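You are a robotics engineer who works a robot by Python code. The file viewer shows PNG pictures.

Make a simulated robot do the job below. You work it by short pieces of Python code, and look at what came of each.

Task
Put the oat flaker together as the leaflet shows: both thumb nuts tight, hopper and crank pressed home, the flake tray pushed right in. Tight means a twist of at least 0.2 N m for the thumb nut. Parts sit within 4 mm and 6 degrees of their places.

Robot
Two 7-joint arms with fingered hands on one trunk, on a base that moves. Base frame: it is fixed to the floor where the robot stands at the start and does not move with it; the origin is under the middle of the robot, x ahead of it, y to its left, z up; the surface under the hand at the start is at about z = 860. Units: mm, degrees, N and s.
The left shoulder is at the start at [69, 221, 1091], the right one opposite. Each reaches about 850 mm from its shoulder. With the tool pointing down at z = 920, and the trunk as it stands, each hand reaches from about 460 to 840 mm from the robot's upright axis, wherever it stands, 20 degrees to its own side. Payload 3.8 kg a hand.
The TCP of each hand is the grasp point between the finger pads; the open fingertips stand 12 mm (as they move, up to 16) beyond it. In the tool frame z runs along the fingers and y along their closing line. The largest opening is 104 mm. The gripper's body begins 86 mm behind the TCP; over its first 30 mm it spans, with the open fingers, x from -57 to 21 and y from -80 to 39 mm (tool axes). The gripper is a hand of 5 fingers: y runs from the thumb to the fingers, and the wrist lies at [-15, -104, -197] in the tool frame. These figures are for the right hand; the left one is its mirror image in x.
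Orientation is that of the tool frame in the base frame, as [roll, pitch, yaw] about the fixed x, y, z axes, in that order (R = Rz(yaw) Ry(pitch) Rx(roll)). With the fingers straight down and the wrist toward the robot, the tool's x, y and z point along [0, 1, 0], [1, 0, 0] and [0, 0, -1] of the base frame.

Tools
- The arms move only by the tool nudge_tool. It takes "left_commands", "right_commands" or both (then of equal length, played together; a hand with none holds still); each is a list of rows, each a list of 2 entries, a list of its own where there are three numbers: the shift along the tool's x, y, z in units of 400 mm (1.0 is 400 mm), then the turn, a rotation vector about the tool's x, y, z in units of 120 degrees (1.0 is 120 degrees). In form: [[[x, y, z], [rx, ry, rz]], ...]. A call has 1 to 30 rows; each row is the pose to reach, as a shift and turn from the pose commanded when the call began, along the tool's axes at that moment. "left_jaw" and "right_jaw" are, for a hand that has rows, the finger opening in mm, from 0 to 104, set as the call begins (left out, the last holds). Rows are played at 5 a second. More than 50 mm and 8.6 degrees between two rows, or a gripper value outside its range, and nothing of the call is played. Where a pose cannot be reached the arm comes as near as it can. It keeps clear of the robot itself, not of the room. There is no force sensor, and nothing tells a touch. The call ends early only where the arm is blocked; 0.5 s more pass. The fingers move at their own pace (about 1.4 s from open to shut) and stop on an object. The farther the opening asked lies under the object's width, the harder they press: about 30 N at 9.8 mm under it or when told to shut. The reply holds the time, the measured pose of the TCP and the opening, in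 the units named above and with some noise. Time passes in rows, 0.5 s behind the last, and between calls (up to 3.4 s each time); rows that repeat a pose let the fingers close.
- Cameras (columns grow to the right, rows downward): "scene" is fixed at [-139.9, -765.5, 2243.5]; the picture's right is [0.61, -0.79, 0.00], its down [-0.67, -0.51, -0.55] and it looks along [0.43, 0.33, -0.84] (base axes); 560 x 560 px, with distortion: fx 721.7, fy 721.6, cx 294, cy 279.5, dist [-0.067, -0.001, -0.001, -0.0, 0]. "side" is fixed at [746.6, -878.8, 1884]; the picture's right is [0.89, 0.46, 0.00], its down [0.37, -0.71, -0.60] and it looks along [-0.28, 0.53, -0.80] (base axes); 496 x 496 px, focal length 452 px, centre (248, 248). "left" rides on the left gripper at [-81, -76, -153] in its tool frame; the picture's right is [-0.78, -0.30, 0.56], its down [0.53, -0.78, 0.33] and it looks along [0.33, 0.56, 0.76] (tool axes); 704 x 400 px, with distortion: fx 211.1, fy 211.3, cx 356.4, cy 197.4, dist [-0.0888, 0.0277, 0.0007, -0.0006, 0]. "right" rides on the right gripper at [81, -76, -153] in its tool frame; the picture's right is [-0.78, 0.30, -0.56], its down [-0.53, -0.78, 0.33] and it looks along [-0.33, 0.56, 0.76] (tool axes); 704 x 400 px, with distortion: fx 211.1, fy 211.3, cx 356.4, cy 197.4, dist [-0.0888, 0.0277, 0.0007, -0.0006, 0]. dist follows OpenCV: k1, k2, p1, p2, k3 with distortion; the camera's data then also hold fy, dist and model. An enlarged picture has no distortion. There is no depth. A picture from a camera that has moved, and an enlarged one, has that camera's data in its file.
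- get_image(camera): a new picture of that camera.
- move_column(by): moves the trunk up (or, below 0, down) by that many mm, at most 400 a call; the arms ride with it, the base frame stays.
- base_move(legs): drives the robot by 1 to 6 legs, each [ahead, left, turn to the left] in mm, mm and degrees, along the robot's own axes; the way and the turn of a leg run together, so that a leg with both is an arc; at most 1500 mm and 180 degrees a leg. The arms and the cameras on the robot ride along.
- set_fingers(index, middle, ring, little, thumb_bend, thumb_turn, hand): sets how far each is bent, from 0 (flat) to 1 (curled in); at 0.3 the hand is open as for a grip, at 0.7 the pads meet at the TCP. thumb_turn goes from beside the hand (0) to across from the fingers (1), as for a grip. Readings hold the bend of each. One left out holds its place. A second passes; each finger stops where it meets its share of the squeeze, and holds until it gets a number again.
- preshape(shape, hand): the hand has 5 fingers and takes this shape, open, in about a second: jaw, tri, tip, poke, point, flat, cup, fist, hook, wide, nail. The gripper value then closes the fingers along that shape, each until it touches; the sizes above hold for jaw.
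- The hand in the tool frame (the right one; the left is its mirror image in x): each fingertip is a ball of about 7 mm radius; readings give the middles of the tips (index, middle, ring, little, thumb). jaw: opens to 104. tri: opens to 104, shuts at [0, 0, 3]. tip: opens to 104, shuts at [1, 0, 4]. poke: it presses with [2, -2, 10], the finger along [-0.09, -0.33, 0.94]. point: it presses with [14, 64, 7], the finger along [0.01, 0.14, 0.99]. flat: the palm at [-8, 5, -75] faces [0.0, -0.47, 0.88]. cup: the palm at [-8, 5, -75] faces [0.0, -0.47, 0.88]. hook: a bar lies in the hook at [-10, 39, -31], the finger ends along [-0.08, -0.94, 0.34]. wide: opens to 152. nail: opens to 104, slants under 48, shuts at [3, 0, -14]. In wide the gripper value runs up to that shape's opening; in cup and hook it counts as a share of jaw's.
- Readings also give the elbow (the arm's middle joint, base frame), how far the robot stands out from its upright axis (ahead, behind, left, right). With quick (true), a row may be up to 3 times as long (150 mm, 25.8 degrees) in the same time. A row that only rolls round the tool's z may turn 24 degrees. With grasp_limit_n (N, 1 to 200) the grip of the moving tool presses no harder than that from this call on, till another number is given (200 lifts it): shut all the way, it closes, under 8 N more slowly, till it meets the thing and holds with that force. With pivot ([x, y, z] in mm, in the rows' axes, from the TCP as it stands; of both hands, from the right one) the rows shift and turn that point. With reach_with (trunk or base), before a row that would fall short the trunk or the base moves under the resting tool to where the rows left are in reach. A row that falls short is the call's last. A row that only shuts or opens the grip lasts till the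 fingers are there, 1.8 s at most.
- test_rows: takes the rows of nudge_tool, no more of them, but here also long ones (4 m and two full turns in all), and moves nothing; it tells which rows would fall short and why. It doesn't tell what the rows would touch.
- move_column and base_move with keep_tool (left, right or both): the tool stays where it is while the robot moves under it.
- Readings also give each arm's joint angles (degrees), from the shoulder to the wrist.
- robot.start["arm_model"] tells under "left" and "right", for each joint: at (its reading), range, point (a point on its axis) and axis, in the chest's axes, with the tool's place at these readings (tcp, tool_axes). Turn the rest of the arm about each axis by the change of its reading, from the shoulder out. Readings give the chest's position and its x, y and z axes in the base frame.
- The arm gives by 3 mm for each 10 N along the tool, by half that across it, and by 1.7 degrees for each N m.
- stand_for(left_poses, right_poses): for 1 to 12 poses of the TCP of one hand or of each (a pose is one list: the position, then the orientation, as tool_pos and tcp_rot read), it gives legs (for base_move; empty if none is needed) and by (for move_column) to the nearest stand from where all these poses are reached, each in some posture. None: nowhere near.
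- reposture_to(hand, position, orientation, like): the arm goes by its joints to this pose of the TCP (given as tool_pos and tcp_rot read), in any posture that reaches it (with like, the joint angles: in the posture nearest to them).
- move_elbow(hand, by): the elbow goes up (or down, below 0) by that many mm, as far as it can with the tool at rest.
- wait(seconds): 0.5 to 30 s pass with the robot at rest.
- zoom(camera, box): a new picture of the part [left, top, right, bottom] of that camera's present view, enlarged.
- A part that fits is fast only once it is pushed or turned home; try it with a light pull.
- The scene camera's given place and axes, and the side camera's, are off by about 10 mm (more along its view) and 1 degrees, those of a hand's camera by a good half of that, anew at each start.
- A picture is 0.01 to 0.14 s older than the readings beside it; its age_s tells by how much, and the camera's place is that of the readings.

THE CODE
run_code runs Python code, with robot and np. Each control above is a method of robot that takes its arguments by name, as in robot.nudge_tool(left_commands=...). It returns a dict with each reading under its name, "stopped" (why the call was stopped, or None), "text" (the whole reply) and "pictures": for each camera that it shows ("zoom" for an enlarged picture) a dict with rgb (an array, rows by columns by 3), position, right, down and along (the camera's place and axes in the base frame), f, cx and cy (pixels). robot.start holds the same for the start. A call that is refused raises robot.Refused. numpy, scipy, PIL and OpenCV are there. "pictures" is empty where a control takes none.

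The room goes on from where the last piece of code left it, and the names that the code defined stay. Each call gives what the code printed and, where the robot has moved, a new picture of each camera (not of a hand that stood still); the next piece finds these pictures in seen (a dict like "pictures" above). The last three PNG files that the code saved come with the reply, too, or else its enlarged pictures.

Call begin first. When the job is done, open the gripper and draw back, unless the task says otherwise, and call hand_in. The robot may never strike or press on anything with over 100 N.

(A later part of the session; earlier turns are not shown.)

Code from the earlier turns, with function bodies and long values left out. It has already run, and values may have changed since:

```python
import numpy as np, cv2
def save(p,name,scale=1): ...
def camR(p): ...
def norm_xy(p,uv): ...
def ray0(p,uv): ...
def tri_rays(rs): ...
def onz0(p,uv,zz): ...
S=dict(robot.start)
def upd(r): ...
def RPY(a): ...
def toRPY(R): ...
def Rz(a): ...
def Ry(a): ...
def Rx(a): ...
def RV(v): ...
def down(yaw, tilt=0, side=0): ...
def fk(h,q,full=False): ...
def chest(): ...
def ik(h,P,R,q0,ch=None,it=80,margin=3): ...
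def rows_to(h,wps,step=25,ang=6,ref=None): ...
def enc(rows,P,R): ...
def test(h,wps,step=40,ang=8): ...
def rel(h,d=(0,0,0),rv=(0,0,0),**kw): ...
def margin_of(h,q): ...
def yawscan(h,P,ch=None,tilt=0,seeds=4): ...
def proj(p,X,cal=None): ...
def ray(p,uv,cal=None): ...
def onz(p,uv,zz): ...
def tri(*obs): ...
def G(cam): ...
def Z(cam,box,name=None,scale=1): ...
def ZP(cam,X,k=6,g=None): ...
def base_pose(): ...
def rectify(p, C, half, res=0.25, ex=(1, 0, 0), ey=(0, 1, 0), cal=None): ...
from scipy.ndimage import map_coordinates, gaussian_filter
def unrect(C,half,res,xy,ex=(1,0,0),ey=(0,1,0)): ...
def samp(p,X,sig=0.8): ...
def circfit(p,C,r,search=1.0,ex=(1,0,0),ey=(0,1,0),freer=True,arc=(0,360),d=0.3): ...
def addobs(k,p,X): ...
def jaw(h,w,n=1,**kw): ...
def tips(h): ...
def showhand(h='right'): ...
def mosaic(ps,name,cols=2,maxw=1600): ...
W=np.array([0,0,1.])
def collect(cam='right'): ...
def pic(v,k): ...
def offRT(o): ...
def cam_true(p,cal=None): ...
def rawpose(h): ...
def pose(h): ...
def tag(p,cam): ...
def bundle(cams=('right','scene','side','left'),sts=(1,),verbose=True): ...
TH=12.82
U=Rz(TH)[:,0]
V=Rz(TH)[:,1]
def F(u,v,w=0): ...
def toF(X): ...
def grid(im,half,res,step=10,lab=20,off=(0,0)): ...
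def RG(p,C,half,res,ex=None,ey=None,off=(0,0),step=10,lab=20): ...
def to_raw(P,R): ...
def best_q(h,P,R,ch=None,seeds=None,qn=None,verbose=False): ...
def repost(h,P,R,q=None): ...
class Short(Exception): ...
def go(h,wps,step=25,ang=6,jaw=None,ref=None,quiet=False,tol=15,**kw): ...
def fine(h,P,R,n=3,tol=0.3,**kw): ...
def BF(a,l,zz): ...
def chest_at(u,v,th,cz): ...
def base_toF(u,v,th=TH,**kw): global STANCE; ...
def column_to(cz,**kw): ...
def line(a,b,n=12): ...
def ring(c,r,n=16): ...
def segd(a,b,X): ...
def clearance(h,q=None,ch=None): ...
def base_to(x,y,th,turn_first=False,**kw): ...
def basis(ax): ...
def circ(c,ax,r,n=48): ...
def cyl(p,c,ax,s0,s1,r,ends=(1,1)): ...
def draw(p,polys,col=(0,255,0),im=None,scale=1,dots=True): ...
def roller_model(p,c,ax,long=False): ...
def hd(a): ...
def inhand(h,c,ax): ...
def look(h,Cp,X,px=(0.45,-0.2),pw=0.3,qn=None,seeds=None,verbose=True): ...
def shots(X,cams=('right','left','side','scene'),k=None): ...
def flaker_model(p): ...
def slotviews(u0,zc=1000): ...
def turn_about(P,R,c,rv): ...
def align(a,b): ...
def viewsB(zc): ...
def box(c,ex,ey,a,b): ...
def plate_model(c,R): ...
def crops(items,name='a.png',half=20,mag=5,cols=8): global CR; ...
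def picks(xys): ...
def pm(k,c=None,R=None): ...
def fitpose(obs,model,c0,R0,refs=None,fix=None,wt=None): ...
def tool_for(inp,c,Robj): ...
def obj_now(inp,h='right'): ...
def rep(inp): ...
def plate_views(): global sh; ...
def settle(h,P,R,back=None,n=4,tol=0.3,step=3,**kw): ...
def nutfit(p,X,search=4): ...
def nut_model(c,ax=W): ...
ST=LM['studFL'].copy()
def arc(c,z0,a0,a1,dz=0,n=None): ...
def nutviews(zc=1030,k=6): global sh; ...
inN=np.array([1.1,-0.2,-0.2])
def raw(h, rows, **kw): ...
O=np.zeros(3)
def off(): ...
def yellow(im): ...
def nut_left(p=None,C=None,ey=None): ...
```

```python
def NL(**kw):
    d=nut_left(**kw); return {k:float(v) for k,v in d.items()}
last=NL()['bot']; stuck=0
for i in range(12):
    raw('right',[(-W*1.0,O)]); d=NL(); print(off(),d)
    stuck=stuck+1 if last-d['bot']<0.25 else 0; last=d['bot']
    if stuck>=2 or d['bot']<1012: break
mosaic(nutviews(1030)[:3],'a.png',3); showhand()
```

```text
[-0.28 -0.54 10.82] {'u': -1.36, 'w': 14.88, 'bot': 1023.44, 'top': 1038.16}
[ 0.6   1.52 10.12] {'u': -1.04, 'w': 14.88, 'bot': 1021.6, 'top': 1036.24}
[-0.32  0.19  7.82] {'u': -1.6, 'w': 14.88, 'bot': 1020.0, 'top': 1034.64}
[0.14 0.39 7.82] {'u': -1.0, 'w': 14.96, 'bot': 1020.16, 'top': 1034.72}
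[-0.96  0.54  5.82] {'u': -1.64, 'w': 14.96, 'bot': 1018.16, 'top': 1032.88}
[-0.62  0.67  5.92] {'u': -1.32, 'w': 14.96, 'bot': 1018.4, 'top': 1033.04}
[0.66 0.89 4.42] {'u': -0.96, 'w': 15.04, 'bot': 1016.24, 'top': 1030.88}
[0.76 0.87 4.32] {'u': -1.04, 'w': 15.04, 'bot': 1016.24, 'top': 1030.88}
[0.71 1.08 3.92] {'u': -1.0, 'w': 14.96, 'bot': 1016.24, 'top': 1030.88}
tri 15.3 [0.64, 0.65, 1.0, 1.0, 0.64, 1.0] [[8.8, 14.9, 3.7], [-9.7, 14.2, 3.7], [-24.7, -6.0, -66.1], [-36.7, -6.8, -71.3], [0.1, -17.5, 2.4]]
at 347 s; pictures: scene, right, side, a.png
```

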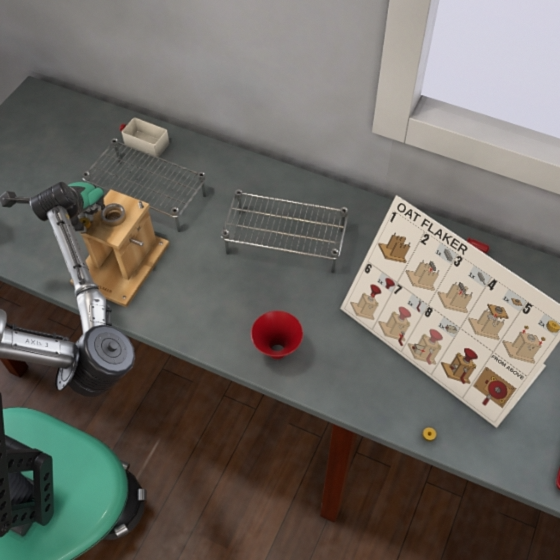

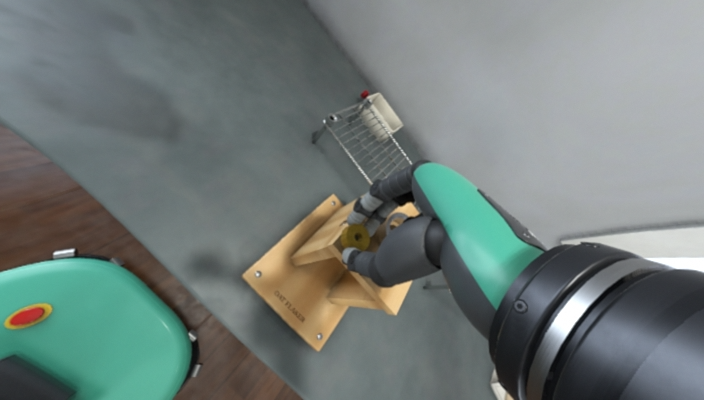

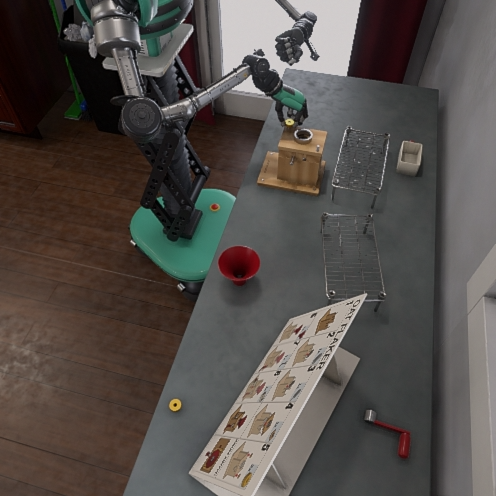

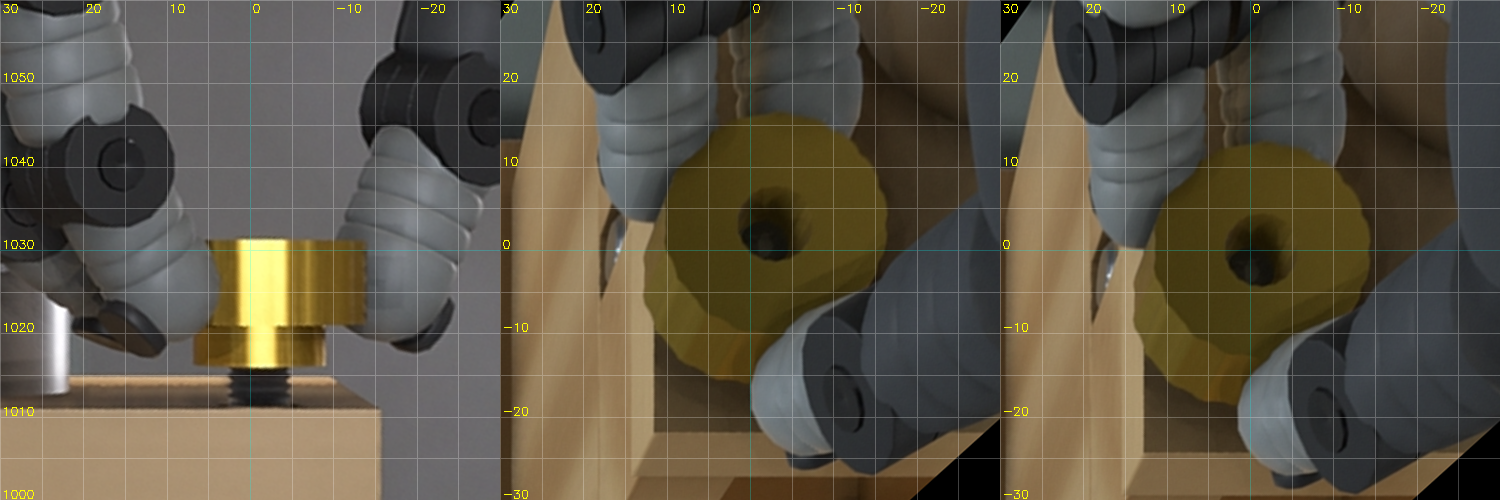

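```python
def roll(h,ang,per=8,dz=0,shift=(0,0),jaw=None,**kw):
    n=int(np.ceil(abs(ang)/per)); rows=[[[shift[0]*k/n/400,shift[1]*k/n/400,dz*k/n/400],[0,0,ang*k/n/120]] for k in range(1,n+1)]
    a={h+'_commands':rows}
    if jaw is not None: a[h+'_jaw']=jaw
    r=upd(robot.nudge_tool(**a,**kw))
    ex=[l for l in r['text'].split('\n') if 'reach' in l or 'short' in l or 'block' in l]
    if ex or r.get('stopped'): print(ex,S[h+'_joint angles']); raise Short()
    return r
def yawF(h='right'):
    R=pose(h)[1]; return np.degrees(np.arctan2(R[:,1]@V,R[:,1]@U))
def tcpoff(): return toF(pose('right')[0])-toF(ST)
raw('right',[(-W*1.0,O)]); print(tcpoff(),NL())
roll('right',40,per=5); print(round(yawF(),1),tcpoff(),NL()); showhand()
jaw('right',36,n=2); print(tcpoff(),NL())
mosaic(nutviews(1030)[:3],'a.png',3)
```

```text
[-0.01 -1.43  3.73] {'u': -1.0, 'w': 14.96, 'bot': 1016.24, 'top': 1030.96}
-19.8 [-0.34 -0.64  2.63] {'u': -0.64, 'w': 14.56, 'bot': 1016.08, 'top': 1030.8}
tri 15.3 [0.64, 0.64, 1.0, 1.0, 0.64, 1.0] [[8.8, 14.9, 3.7], [-9.7, 14.2, 3.7], [-24.7, -6.0, -66.1], [-36.7, -6.8, -71.3], [-0.6, -18.2, 2.5]]
[-0.33 -0.13  2.53] {'u': -0.72, 'w': 14.56, 'bot': 1016.08, 'top': 1030.72}
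at 351 s; pictures: scene, right, side, a.png
```

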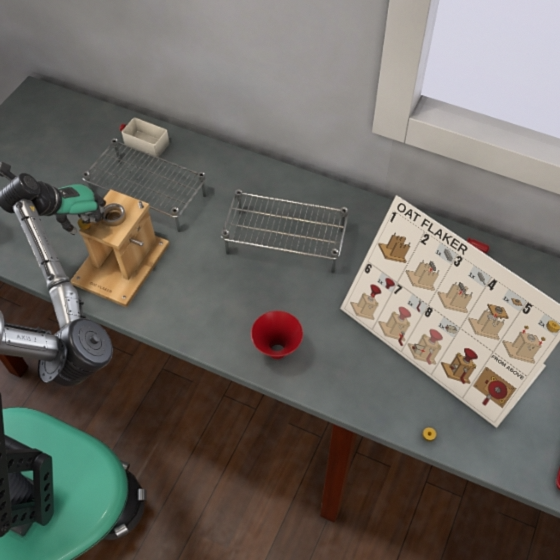

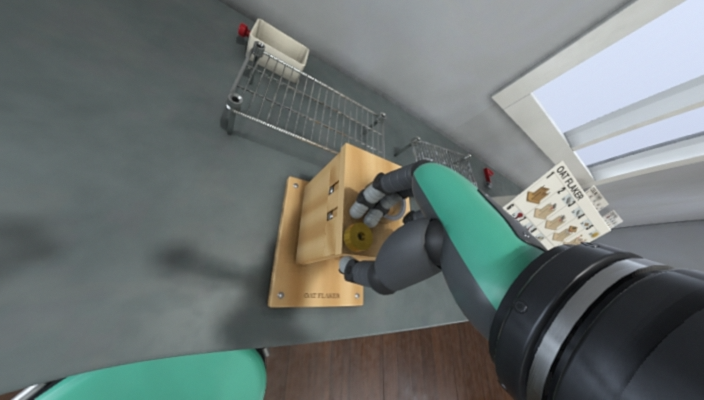

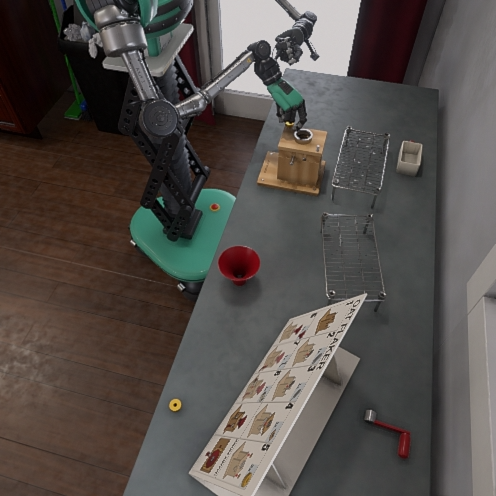

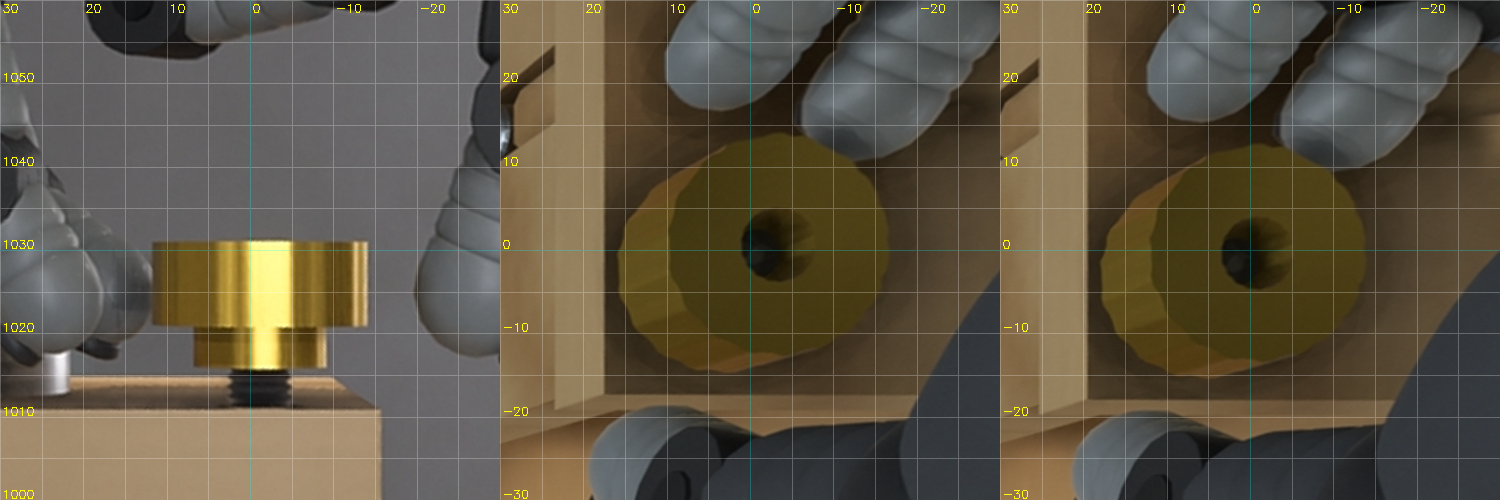

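```python
def stroke(ang=135,force=10,dz=0.45,op=36,verbose=True,meas=None):
    roll('right',-ang,per=9,jaw=op)
    a=tcpoff()
    jaw('right',0,grasp_limit_n=force); t=tips('right')
    roll('right',ang,per=7,dz=dz); t2=tips('right'); b=tcpoff()
    jaw('right',op)
    d=(meas or NL)()
    print('yaw %.1f'%yawF(),'start',a,'end',b,'tips x',t[[0,1,4],0],t2[[0,1,4],0],d,np.round(S['right_joint angles']))
    return d
raw('right',[(W*1.2,O)])
for i in range(3): stroke()
mosaic(nutviews(1030)[:3],'a.png',3)
```

```text
yaw -19.9 start [ 1.69 -0.29  3.73] end [-0.53 -0.6   1.73] tips x [ 9.1 -7.5  0.6] [ 7.9 -9.6 -1. ] {'u': -1.56, 'w': 14.64, 'bot': 1015.28, 'top': 1030.0} [ 27.  31. -46. 115.   7. -95.  67.]
yaw -19.7 start [ 0.36 -0.7   2.83] end [-1.21 -2.19  1.43] tips x [ 7.6 -9.6 -0.3] [ 8.8 -9.6 -0.7] {'u': -1.56, 'w': 14.96, 'bot': 1014.8, 'top': 1029.52} [ 28.  33. -48. 115.   8. -94.  69.]
yaw -19.8 start [-0.48  0.52  0.83] end [-0.68 -0.77  0.83] tips x [ 9.2 -9.1 -0.2] [ 8.8 -9.2 -1.5] {'u': -1.44, 'w': 14.56, 'bot': 1014.24, 'top': 1029.12} [ 30.  34. -50. 115.  10. -94.  70.]
at 386 s; pictures: scene, side, a.png
```

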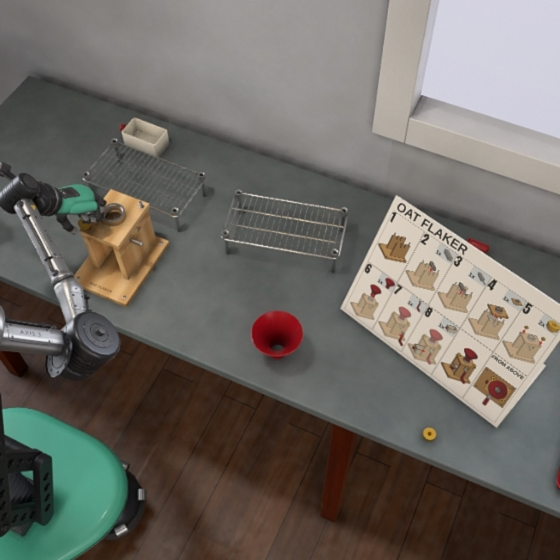

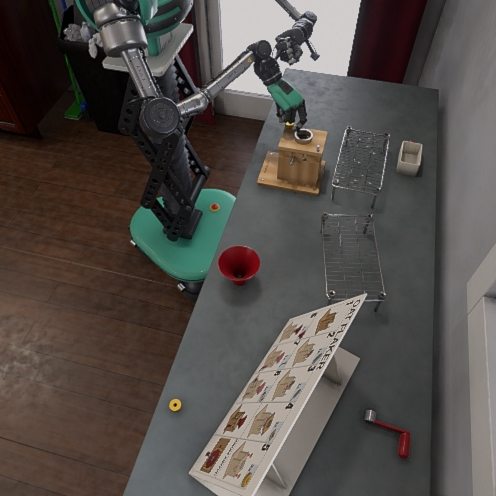

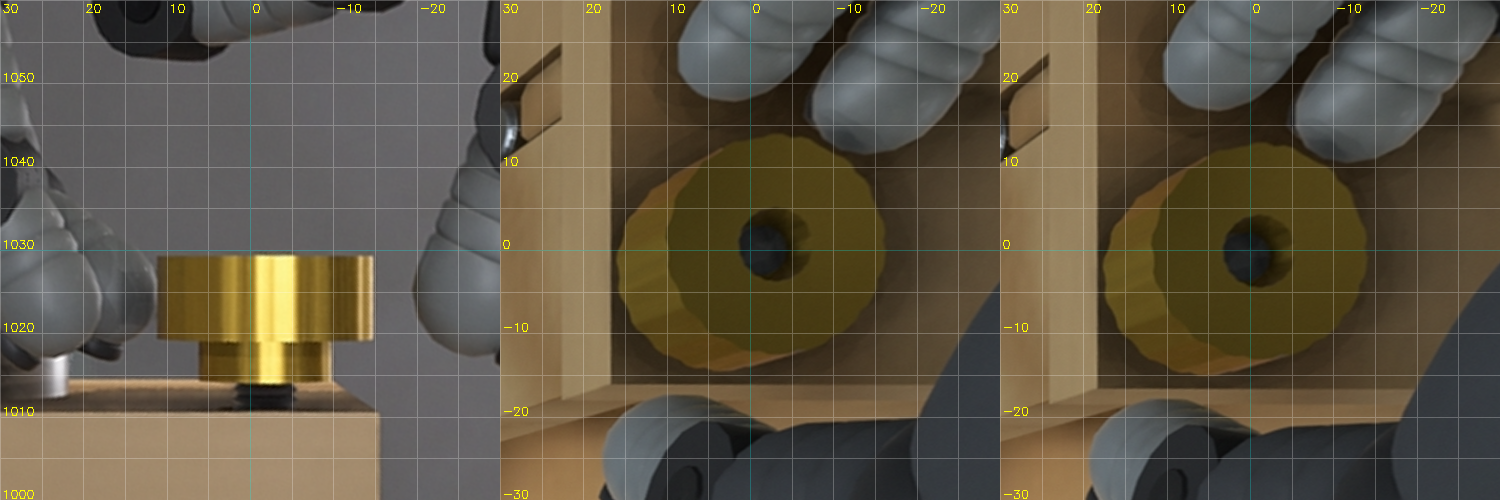

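```python
for i in range(6): stroke(dz=0.42)
mosaic(nutviews(1030)[:3],'a.png',3)
```

```text
yaw -19.9 start [0.84 0.01 0.93] end [-0.21 -0.98  0.43] tips x [ 8.7 -8.5  0.2] [ 7.1 -7.9  0.2] {'u': -1.32, 'w': 14.64, 'bot': 1013.76, 'top': 1028.56} [ 31.  35. -52. 115.  10. -94.  72.]
yaw -19.9 start [ 0.51 -0.53  0.53] end [-0.12 -1.92 -0.37] tips x [ 9.2 -7.9 -1.4] [ 8.6 -8.9  0.2] {'u': -1.48, 'w': 14.96, 'bot': 1013.28, 'top': 1028.08} [ 32.  36. -53. 115.  11. -94.  73.]
yaw -19.9 start [-0.01 -1.43 -0.27] end [ 0.01 -1.34  0.23] tips x [ 9.3 -9.4  0. ] [ 9.  -9.4 -1.7] {'u': -1.52, 'w': 15.04, 'bot': 1012.8, 'top': 1027.6} [ 34.  36. -54. 115.  12. -94.  74.]
yaw -19.9 start [-0.31  0.38  0.13] end [-0.2  -1.39 -1.37] tips x [ 9.6 -8.4 -1. ] [ 9.2 -9.4 -1. ] {'u': -1.56, 'w': 15.12, 'bot': 1012.32, 'top': 1027.12} [ 35.  37. -56. 115.  13. -93.  75.]
yaw -19.8 start [-0.37 -0.33 -1.77] end [-0.32 -1.47 -2.47] tips x [ 9.4 -9.1 -1. ] [ 8.8 -9.6 -0.9] {'u': -1.48, 'w': 14.96, 'bot': 1012.0, 'top': 1026.72} [ 36.  38. -58. 115.  14. -93.  77.]
yaw -19.7 start [ 0.23 -1.28 -0.97] end [-0.61 -1.81 -2.27] tips x [ 8.8 -9.2 -0.9] [ 8.8 -9.8 -0.4] {'u': -1.96, 'w': 14.96, 'bot': 1012.16, 'top': 1026.96} [ 37.  38. -59. 115.  15. -92.  77.]
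at 453 s; pictures: scene, side, a.png
```

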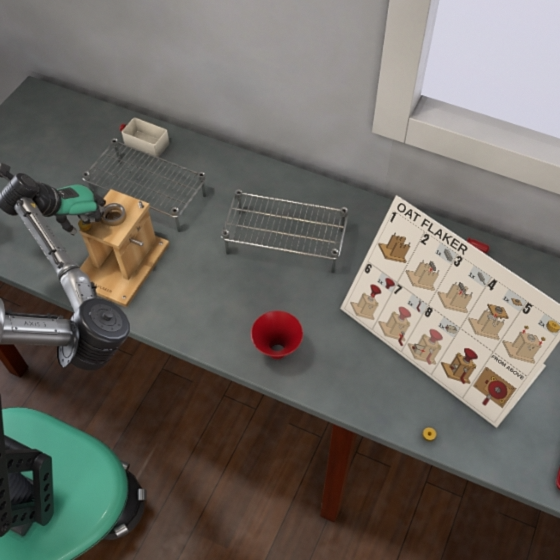

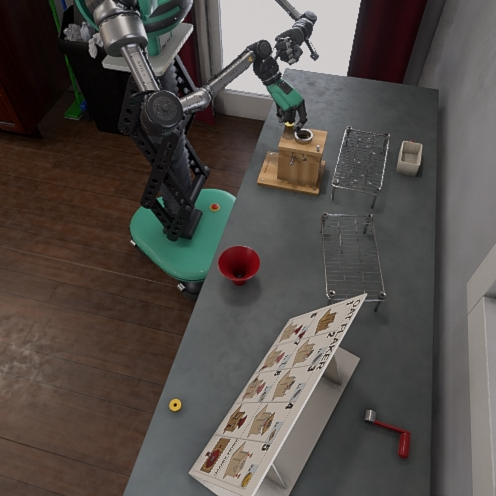

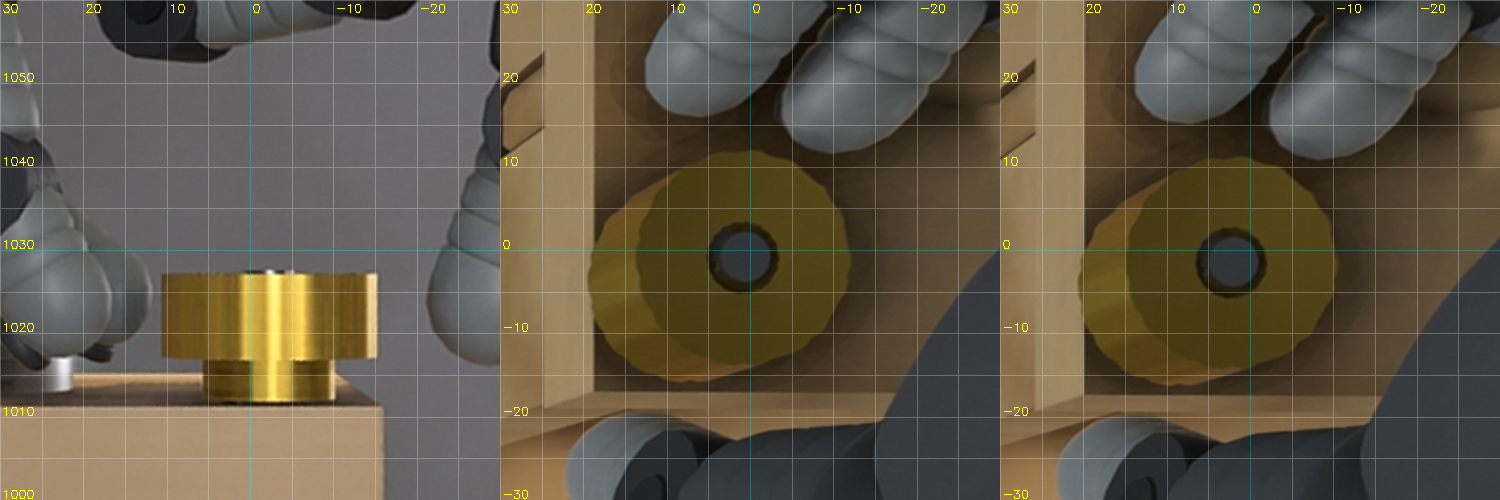

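```python
def knurl(p=None,zt=1027.0,save_to=None):
    C=np.r_[ST[:2],zt]; p=p or ZP('right',C,6)
    c,r,s=circfit(p,C,12.7,3,freer=False,d=0.5)
    a=np.radians(np.arange(0,360,1.0)); D=np.cos(a)[:,None]*U+np.sin(a)[:,None]*V; rr=np.arange(11.3,14.3,0.05)
    im=samp(p,c+D[:,None,:]*rr[None,:,None]); g=np.linalg.norm(im[:,4:]-im[:,:-4],axis=2); k=g.argmax(1); rad=rr[k+2]; w=g.max(1)
    ok=(np.abs(rad-np.median(rad))<0.7)&(w>6)
    out={}
    for N in (16,18,20):
        A=np.c_[np.ones(360),np.cos(a),np.sin(a),np.cos(2*a),np.sin(2*a),np.cos(N*a),np.sin(N*a)][ok]; x=np.linalg.lstsq(A,rad[ok],rcond=None)[0]
        out[N]=(round(float(np.hypot(x[5],x[6])),3),round(float(np.degrees(np.arctan2(x[6],x[5]))/N%(360/N)),1))
    return out,int(ok.sum())
raw('right',[(V*1.0+W*0.5,O)])
print(knurl())
roll('right',-90,per=9,jaw=36); print(round(yawF(),2),knurl())
jaw('right',0,grasp_limit_n=30); upd(robot.wait(seconds=0.5)); y0=yawF(); print(round(y0,2),knurl()); showhand()
for i in range(8):
    roll('right',6,per=3); print('cmd',-6*(i+1),'lag %.2f'%(yawF()-y0+6*(i+1)),tips('right')[[0,1,4],:2].ravel(),knurl())
mosaic(nutviews(1030)[:3],'a.png',3)
```

```text
({16: (0.033, 20.5), 18: (0.102, 11.6), 20: (0.028, 2.8)}, 341)
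70.16 ({16: (0.021, 16.4), 18: (0.14, 11.8), 20: (0.003, 8.8)}, 322)
69.96 ({16: (0.053, 19.7), 18: (0.094, 16.6), 20: (0.099, 11.1)}, 211)
tri 12.4 [0.66, 0.66, 0.99, 1.0, 0.62, 1.0] [[10.2, 13.0, 4.0], [-5.3, 13.3, 2.8], [-24.6, -7.7, -62.5], [-36.2, -7.4, -68.2], [-1.8, -17.6, 2.9]]
cmd -6 lag 0.10 [ 10.2  13.   -7.1  11.6  -0.4 -17.5] ({16: (0.038, 7.4), 18: (0.121, 5.7), 20: (0.074, 5.2)}, 235)
cmd -12 lag 0.00 [ 10.2  13.   -7.1  11.6  -0.4 -17.5] ({16: (0.057, 2.2), 18: (0.117, 19.7), 20: (0.066, 16.4)}, 234)
cmd -18 lag 0.10 [  8.9  13.9  -7.4  11.2   1.8 -18.4] ({16: (0.045, 13.8), 18: (0.12, 8.2), 20: (0.034, 6.3)}, 244)
cmd -24 lag -0.10 [ 10.6  15.1 -10.5   6.    2.7 -16.5] ({16: (0.022, 4.1), 18: (0.078, 2.2), 20: (0.086, 1.5)}, 211)
cmd -30 lag -0.10 [  9.5  16.1 -10.6   6.9  -1.1 -15.1] ({16: (0.039, 10.0), 18: (0.113, 18.9), 20: (0.053, 15.6)}, 232)
cmd -36 lag 0.00 [  9.5  16.1  -8.3   8.5  -3.7 -13.4] ({16: (0.115, 11.4), 18: (0.092, 6.6), 20: (0.059, 4.4)}, 238)
cmd -42 lag -0.20 [ 10.9  14.1  -8.9   3.   -6.4 -10.3] ({16: (0.069, 6.1), 18: (0.099, 3.9), 20: (0.032, 7.1)}, 256)
cmd -48 lag -0.30 [  9.7  13.8  -8.5   3.5  -6.4 -10.3] ({16: (0.042, 20.5), 18: (0.031, 11.3), 20: (0.078, 1.5)}, 259)
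at 465 s; pictures: scene, right, side, a.png
```

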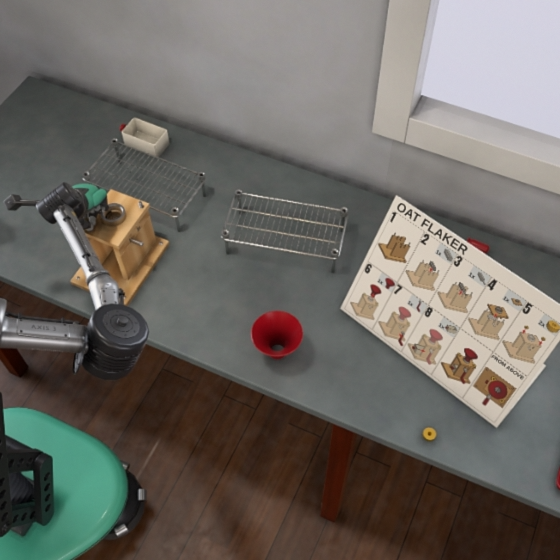

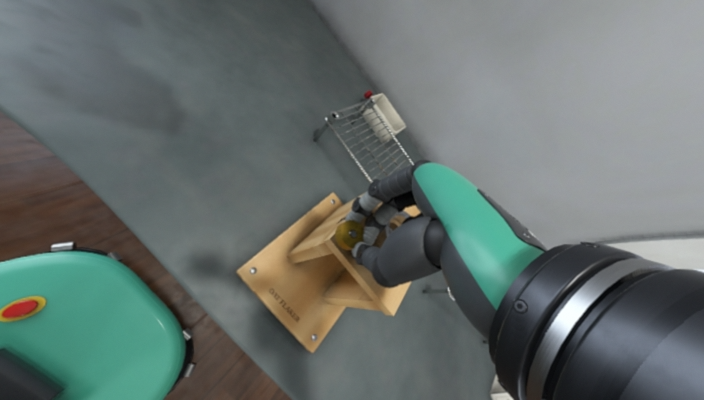

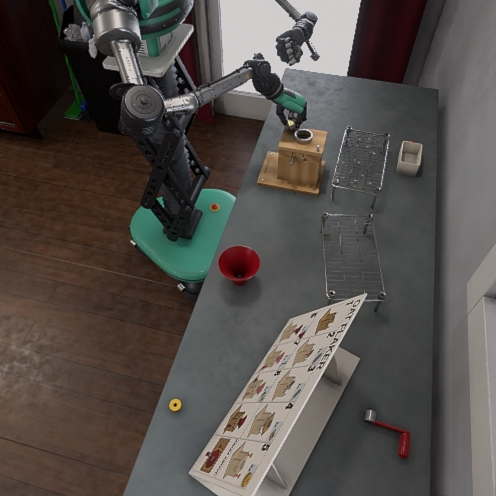

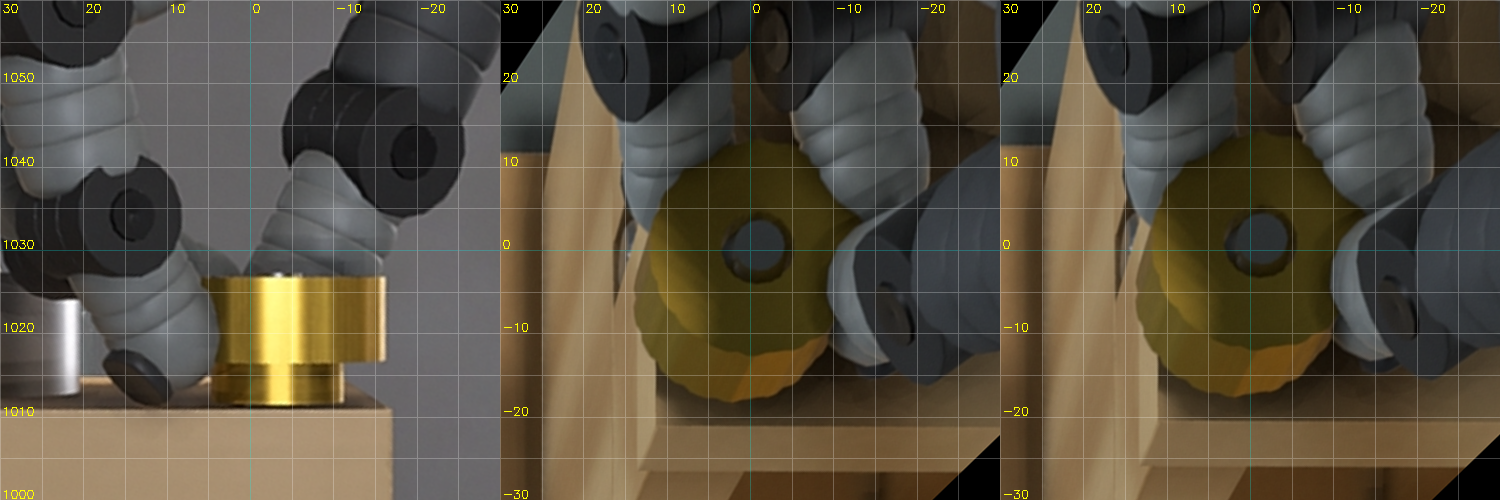

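```python
jaw('right',38,n=3); showhand(); print(tcpoff(),yawF(),knurl(),NL())
ims=nutviews(1030)[:2]
p=ZP('right',ST,6); ims.append(rectify(p,ST,20,0.08,U,V))
mosaic(ims,'a.png',3)
```

```text
tri 37.4 [0.55, 0.55, 0.95, 0.96, 0.56, 1.0] [[8.7, 26.3, 3.9], [-9.7, 25.8, 4.0], [-24.8, -7.0, -55.6], [-35.9, -8.5, -62.6], [0.2, -27.3, 2.9]]
[ 0.49  0.3  -0.87] 22.061913701821716 ({16: (0.059, 1.0), 18: (0.099, 19.2), 20: (0.026, 15.6)}, 334) {'u': -1.16, 'w': 15.12, 'bot': 1012.24, 'top': 1027.2}
at 467 s; pictures: scene, right, side, a.png
```

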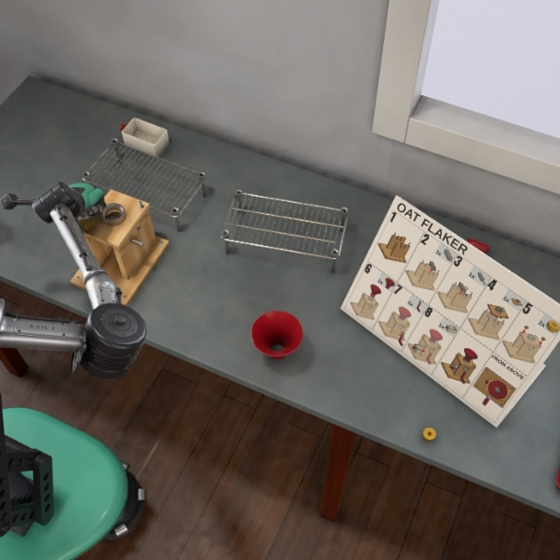

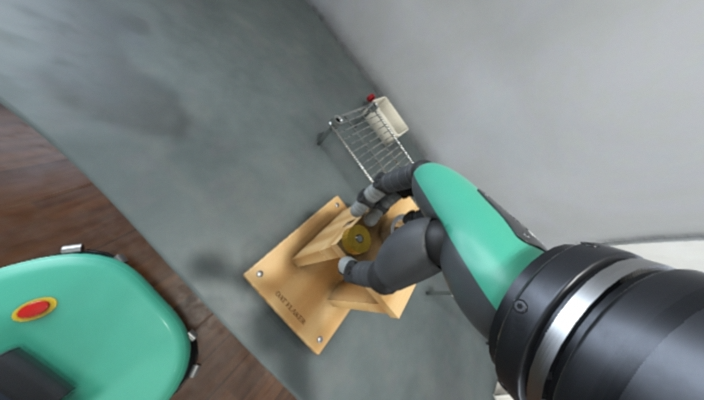

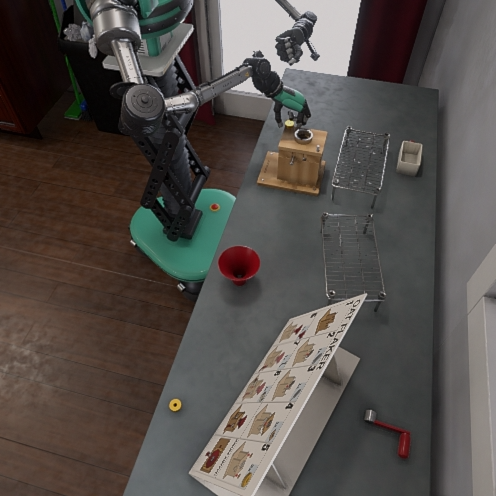

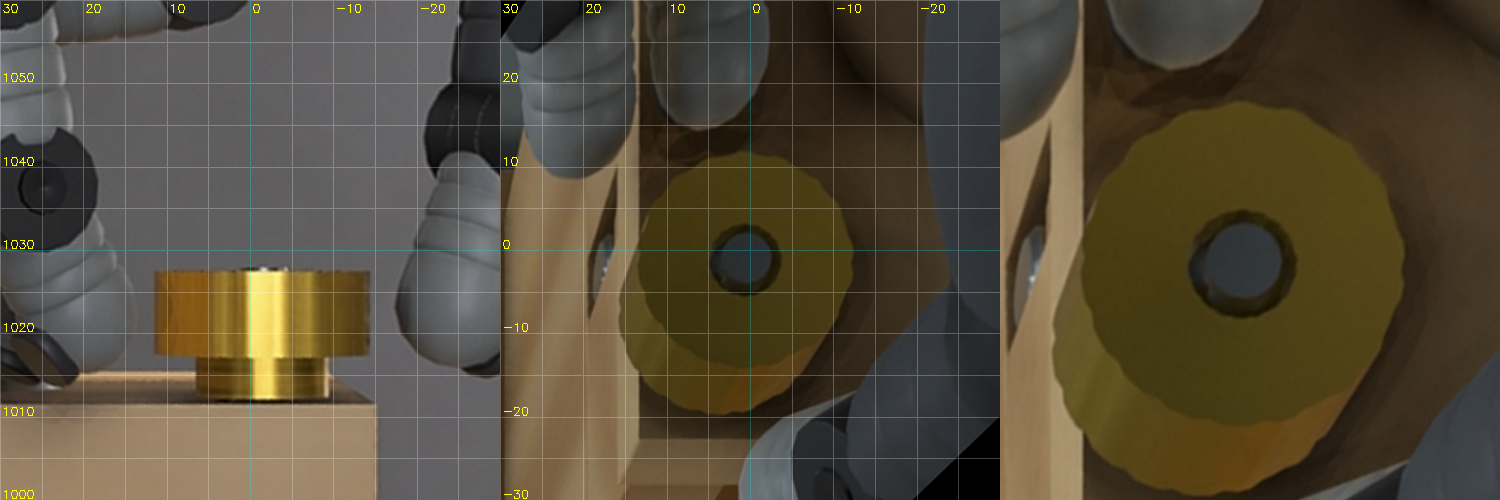

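```python
def gapview(p=None):
    C=np.r_[ST[:2],1013]+V*8; p=p or ZP('left',C,6)
    im=rectify(p,C,16,0.04,W,U); return im[300:520]
def gap(im=None):
    im=gapview() if im is None else im; g=im.astype(float)
    m=yellow(im); cols=np.where(m[20:50].mean(0)>0.7)[0]; c=int((cols.min()+cols.max())/2)
    pr=g[:,c-60:c+60].mean(1); y=pr[:,0]+pr[:,1]-2*pr[:,2]; L=pr.sum(1)
    dL=np.gradient(gaussian_filter(L,1.5)); a=40+dL[40:180].argmin(); b=a+dL[a:a+60].argmax()
    return round((b-a)*0.04,2)
ims=[gapview()]; print(gap(ims[-1]))
roll('right',40,per=9,jaw=36)
for i in range(3):
    stroke(force=12,dz=0.1); ims.append(gapview()); print(gap(ims[-1]),knurl())
mosaic(ims,'a.png',2)
```

```text
0.56
yaw -17.9 start [ 0.13  1.41 -1.17] end [ 0.31 -1.4  -1.67] tips x [ 9.2 -7.2 -1.5] [ 9.2 -9.7 -0.1] {'u': -0.76, 'w': 15.28, 'bot': 1012.0, 'top': 1025.52} [ 40.  40. -62. 115.  17. -90.  78.]
0.36 ({16: (0.009, 6.6), 18: (0.126, 0.7), 20: (0.041, 9.0)}, 330)
yaw -17.9 start [ 0.77  1.98 -0.57] end [-0.1   0.84 -1.17] tips x [ 9.5 -8.9 -0.1] [ 8.5 -9.2 -0.1] {'u': -0.64, 'w': 15.04, 'bot': 1012.0, 'top': 1025.36} [ 42.  41. -64. 115.  18. -90.  80.]
0.36 ({16: (0.027, 21.7), 18: (0.124, 8.6), 20: (0.034, 5.1)}, 324)
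yaw -17.6 start [-0.67  0.15 -2.07] end [-0.21 -4.98 -1.47] tips x [ 8.8 -8.7  0.7] [ 9.6 -9.6 -8.4] {'u': -0.76, 'w': 15.12, 'bot': 1012.0, 'top': 1025.28} [ 44.  42. -66. 115.  19. -90.  81.]
1.8 ({16: (0.025, 2.8), 18: (0.093, 14.3), 20: (0.044, 6.3)}, 324)
at 502 s; pictures: scene, right, side, a.png
```

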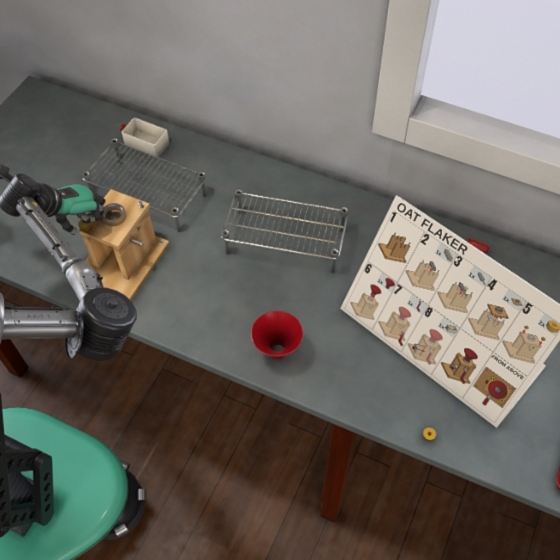

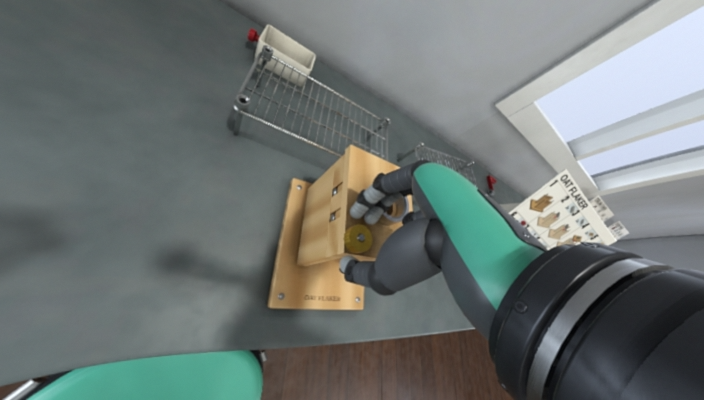

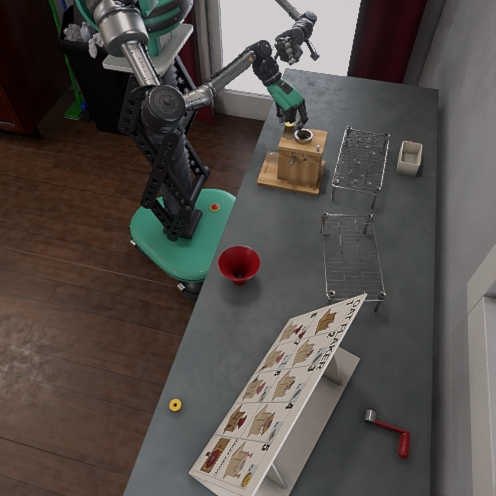

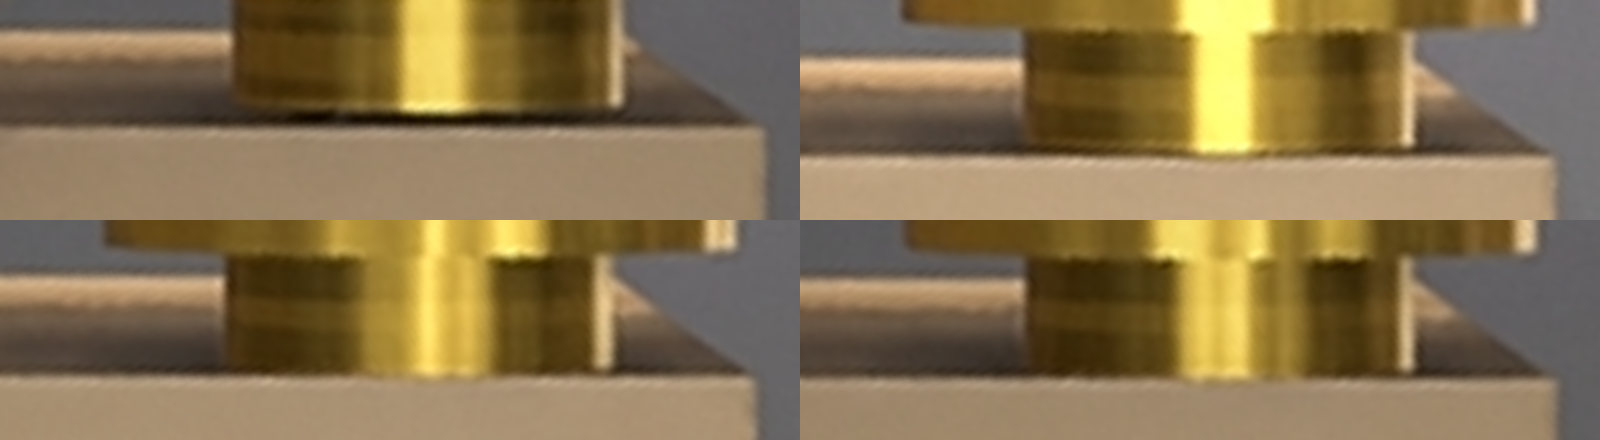

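```python
def ph(zt=1025.8):
    o,n=knurl(zt=zt); return o[18][1],o[18][0],n
def state(y0=None,cmd=0):
    P,R=pose('right'); o=R.T@(np.r_[ST[:2],P[2]]-P); t=tips('right')[[0,1,4],:2]-o[:2]
    s='stud in tool %s  tips rel %s  z %.1f'%(np.round(o[:2],1),np.round(t.ravel(),1),P[2])
    if y0 is not None: s='cmd %d lag %.2f '%(cmd,yawF()-y0+cmd)+s
    return s
def short(force,ang,per=6):
    p0=ph(); y0=yawF(); jaw('right',0,grasp_limit_n=force); print(' F',force,state(y0,0))
    for i in range(int(ang/per)):
        roll('right',per,per=3); print('   ',state(y0,per*(i+1)))
    jaw('right',37,n=2); l=yawF()-y0+ang; p1=ph(); print(' open lag %.2f'%l,'phase',p0,p1,'turned (mod 20) %.1f'%((p0[0]-p1[0])%20))
    roll('right',-ang,per=9)
roll('right',-80,per=9,jaw=37); print(yawF(),state())
short(12,24); short(18,24)
```

```text
62.162088234303845 stud in tool [ 0.1 -0.9]  tips rel [  8.8  26.1  -9.4  26.7   0.  -26.6]  z 1025.8
 F 12 cmd 0 lag -0.00 stud in tool [ 0.2 -1.2]  tips rel [  9.2  14.   -9.2  14.3  -1.6 -19.5]  z 1025.6
    cmd 6 lag -0.10 stud in tool [-0.1 -1.2]  tips rel [  9.1  13.2  -7.8  14.8  -1.4 -18.7]  z 1025.7
    cmd 12 lag 0.30 stud in tool [-0.7 -1. ]  tips rel [  9.7  13.   -6.4  14.6  -1.5 -18.4]  z 1025.6
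    cmd 18 lag 0.30 stud in tool [-1.4 -0.7]  tips rel [ 10.6  12.   -7.1  14.5   1.7 -18.6]  z 1026.4
    cmd 24 lag 0.10 stud in tool [-2.2 -1.5]  tips rel [ 11.4  12.8  -5.7  16.3   2.5 -17.8]  z 1025.4
 open lag -0.40 phase (13.6, 0.092, 325) (13.8, 0.119, 314) turned (mod 20) 19.8
 F 18 cmd 0 lag 0.00 stud in tool [ 0.7 -0.8]  tips rel [  7.7  15.   -9.3  14.4  -1.1 -18.6]  z 1024.4
    cmd 6 lag 0.30 stud in tool [ 0.1 -0.9]  tips rel [  8.9  14.2  -8.7  14.5  -1.  -17.8]  z 1024.3
    cmd 12 lag 0.40 stud in tool [-2.  -0.1]  tips rel [ 10.9  11.8  -6.6  13.7   0.7 -18. ]  z 1023.9
    cmd 18 lag 0.40 stud in tool [-2.3 -0.2]  tips rel [ 11.2  11.9  -6.1  14.8   1.  -17.9]  z 1024.0
    cmd 24 lag 0.40 stud in tool [-2.1  0.3]  tips rel [ 10.9  10.3  -6.3  14.3   0.8 -18.4]  z 1024.1
 open lag -0.00 phase (13.7, 0.099, 328) (13.9, 0.121, 335) turned (mod 20) 19.8
at 521 s; pictures: scene, right, side, 1013_zoom.png, 1016_zoom.png, 1024_zoom.png
```

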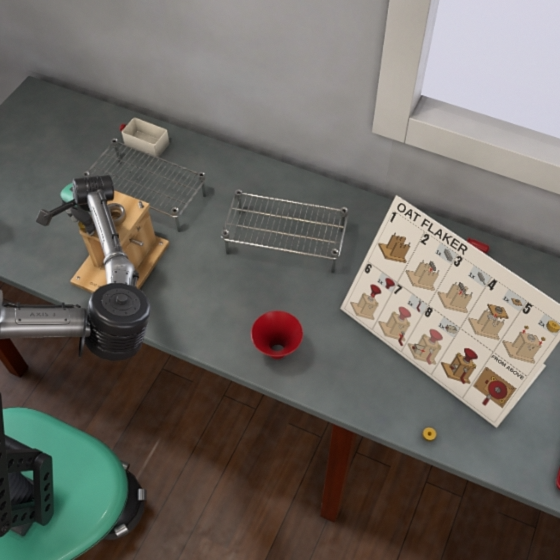

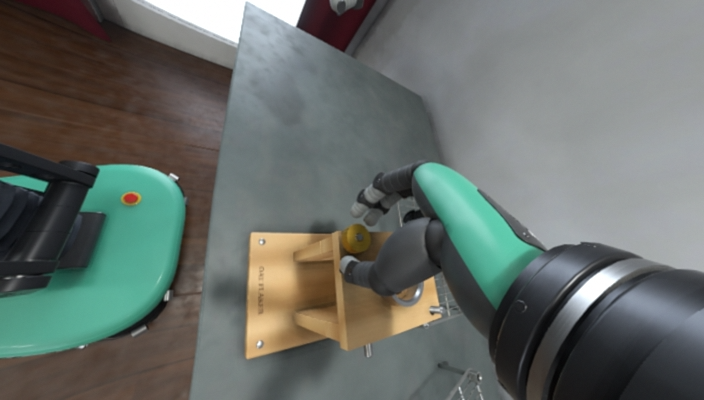

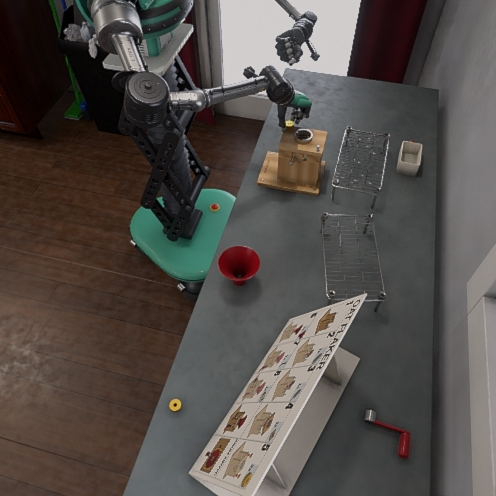

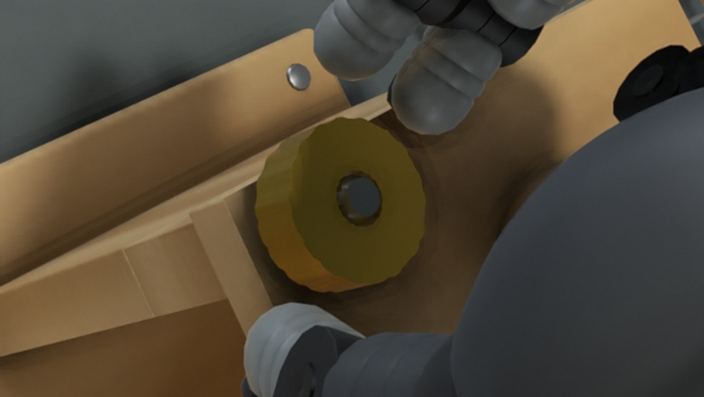

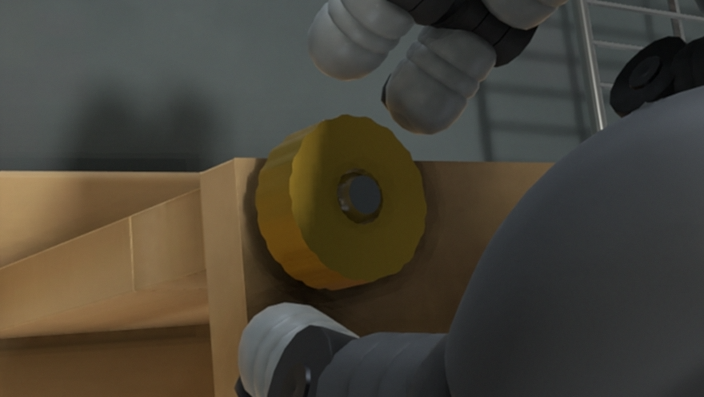

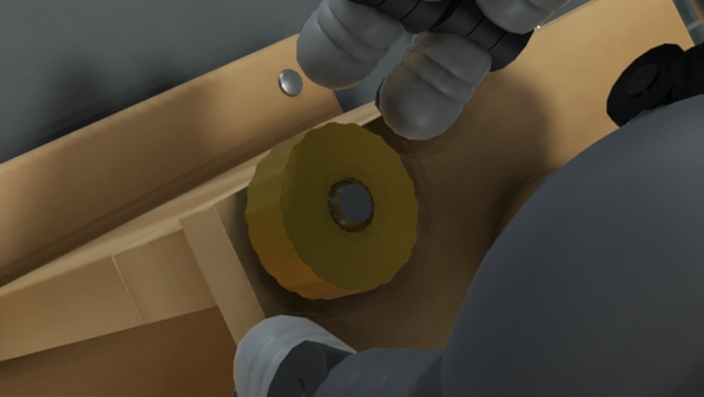

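```python
raw('right',[(W*0.8,O)])
short(25,30); short(30,24)
save(rectify(ZP('right',ST,6),np.r_[ST[:2],1025.8],20,0.1,U,V),'a.png')
```

```text
F 25 cmd 0 lag 0.00 stud in tool [-0.1 -0.6]  tips rel [  8.8  13.1  -9.3  14.1   0.2 -19.2]  z 1025.6
    cmd 6 lag -0.10 stud in tool [-1.6 -1. ]  tips rel [  9.   13.4  -7.8  14.5  -2.4 -18.1]  z 1026.4
    cmd 12 lag 0.30 stud in tool [-0.7 -1.3]  tips rel [ 10.9  11.9  -8.7  14.8  -3.6 -18.6]  z 1025.8
    cmd 18 lag 0.20 stud in tool [-2.4 -1. ]  tips rel [ 12.3  11.   -6.5  15.1   3.3 -16.4]  z 1026.3
    cmd 24 lag 0.20 stud in tool [-2.8 -1. ]  tips rel [ 12.8  10.   -4.8  15.3   2.4 -17.4]  z 1026.1
    cmd 30 lag 0.10 stud in tool [-2.2 -0.1]  tips rel [ 12.2   9.1 -11.   11.5   1.6 -17.2]  z 1025.9
 open lag -0.20 phase (12.9, 0.1, 339) (13.7, 0.137, 330) turned (mod 20) 19.2
 F 30 cmd 0 lag -0.10 stud in tool [ 0.1 -1.6]  tips rel [  8.9  14.5  -9.5  14.2  -0.  -18. ]  z 1026.2
    cmd 6 lag -0.30 stud in tool [ 6.4 -1.4]  tips rel [  4.8  14.3 -13.7  10.2  -8.2 -15.7]  z 1025.9
    cmd 12 lag -0.70 stud in tool [ 8.2 -0.7]  tips rel [ -1.9  16.2 -18.2  -4.7 -10.1 -12.5]  z 1026.5
    cmd 18 lag -0.60 stud in tool [ 7.9 -2. ]  tips rel [  0.5  16.4 -17.2  -2.4 -11.4 -11. ]  z 1027.0
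    cmd 24 lag -0.50 stud in tool [ 8.5 -1.4]  tips rel [  1.6  15.7 -18.3  -3.2 -12.  -10.9]  z 1027.3
 open lag -0.10 phase (13.0, 0.1, 337) (19.9, 0.123, 317) turned (mod 20) 13.1
at 539 s; pictures: scene, side, a.png
```

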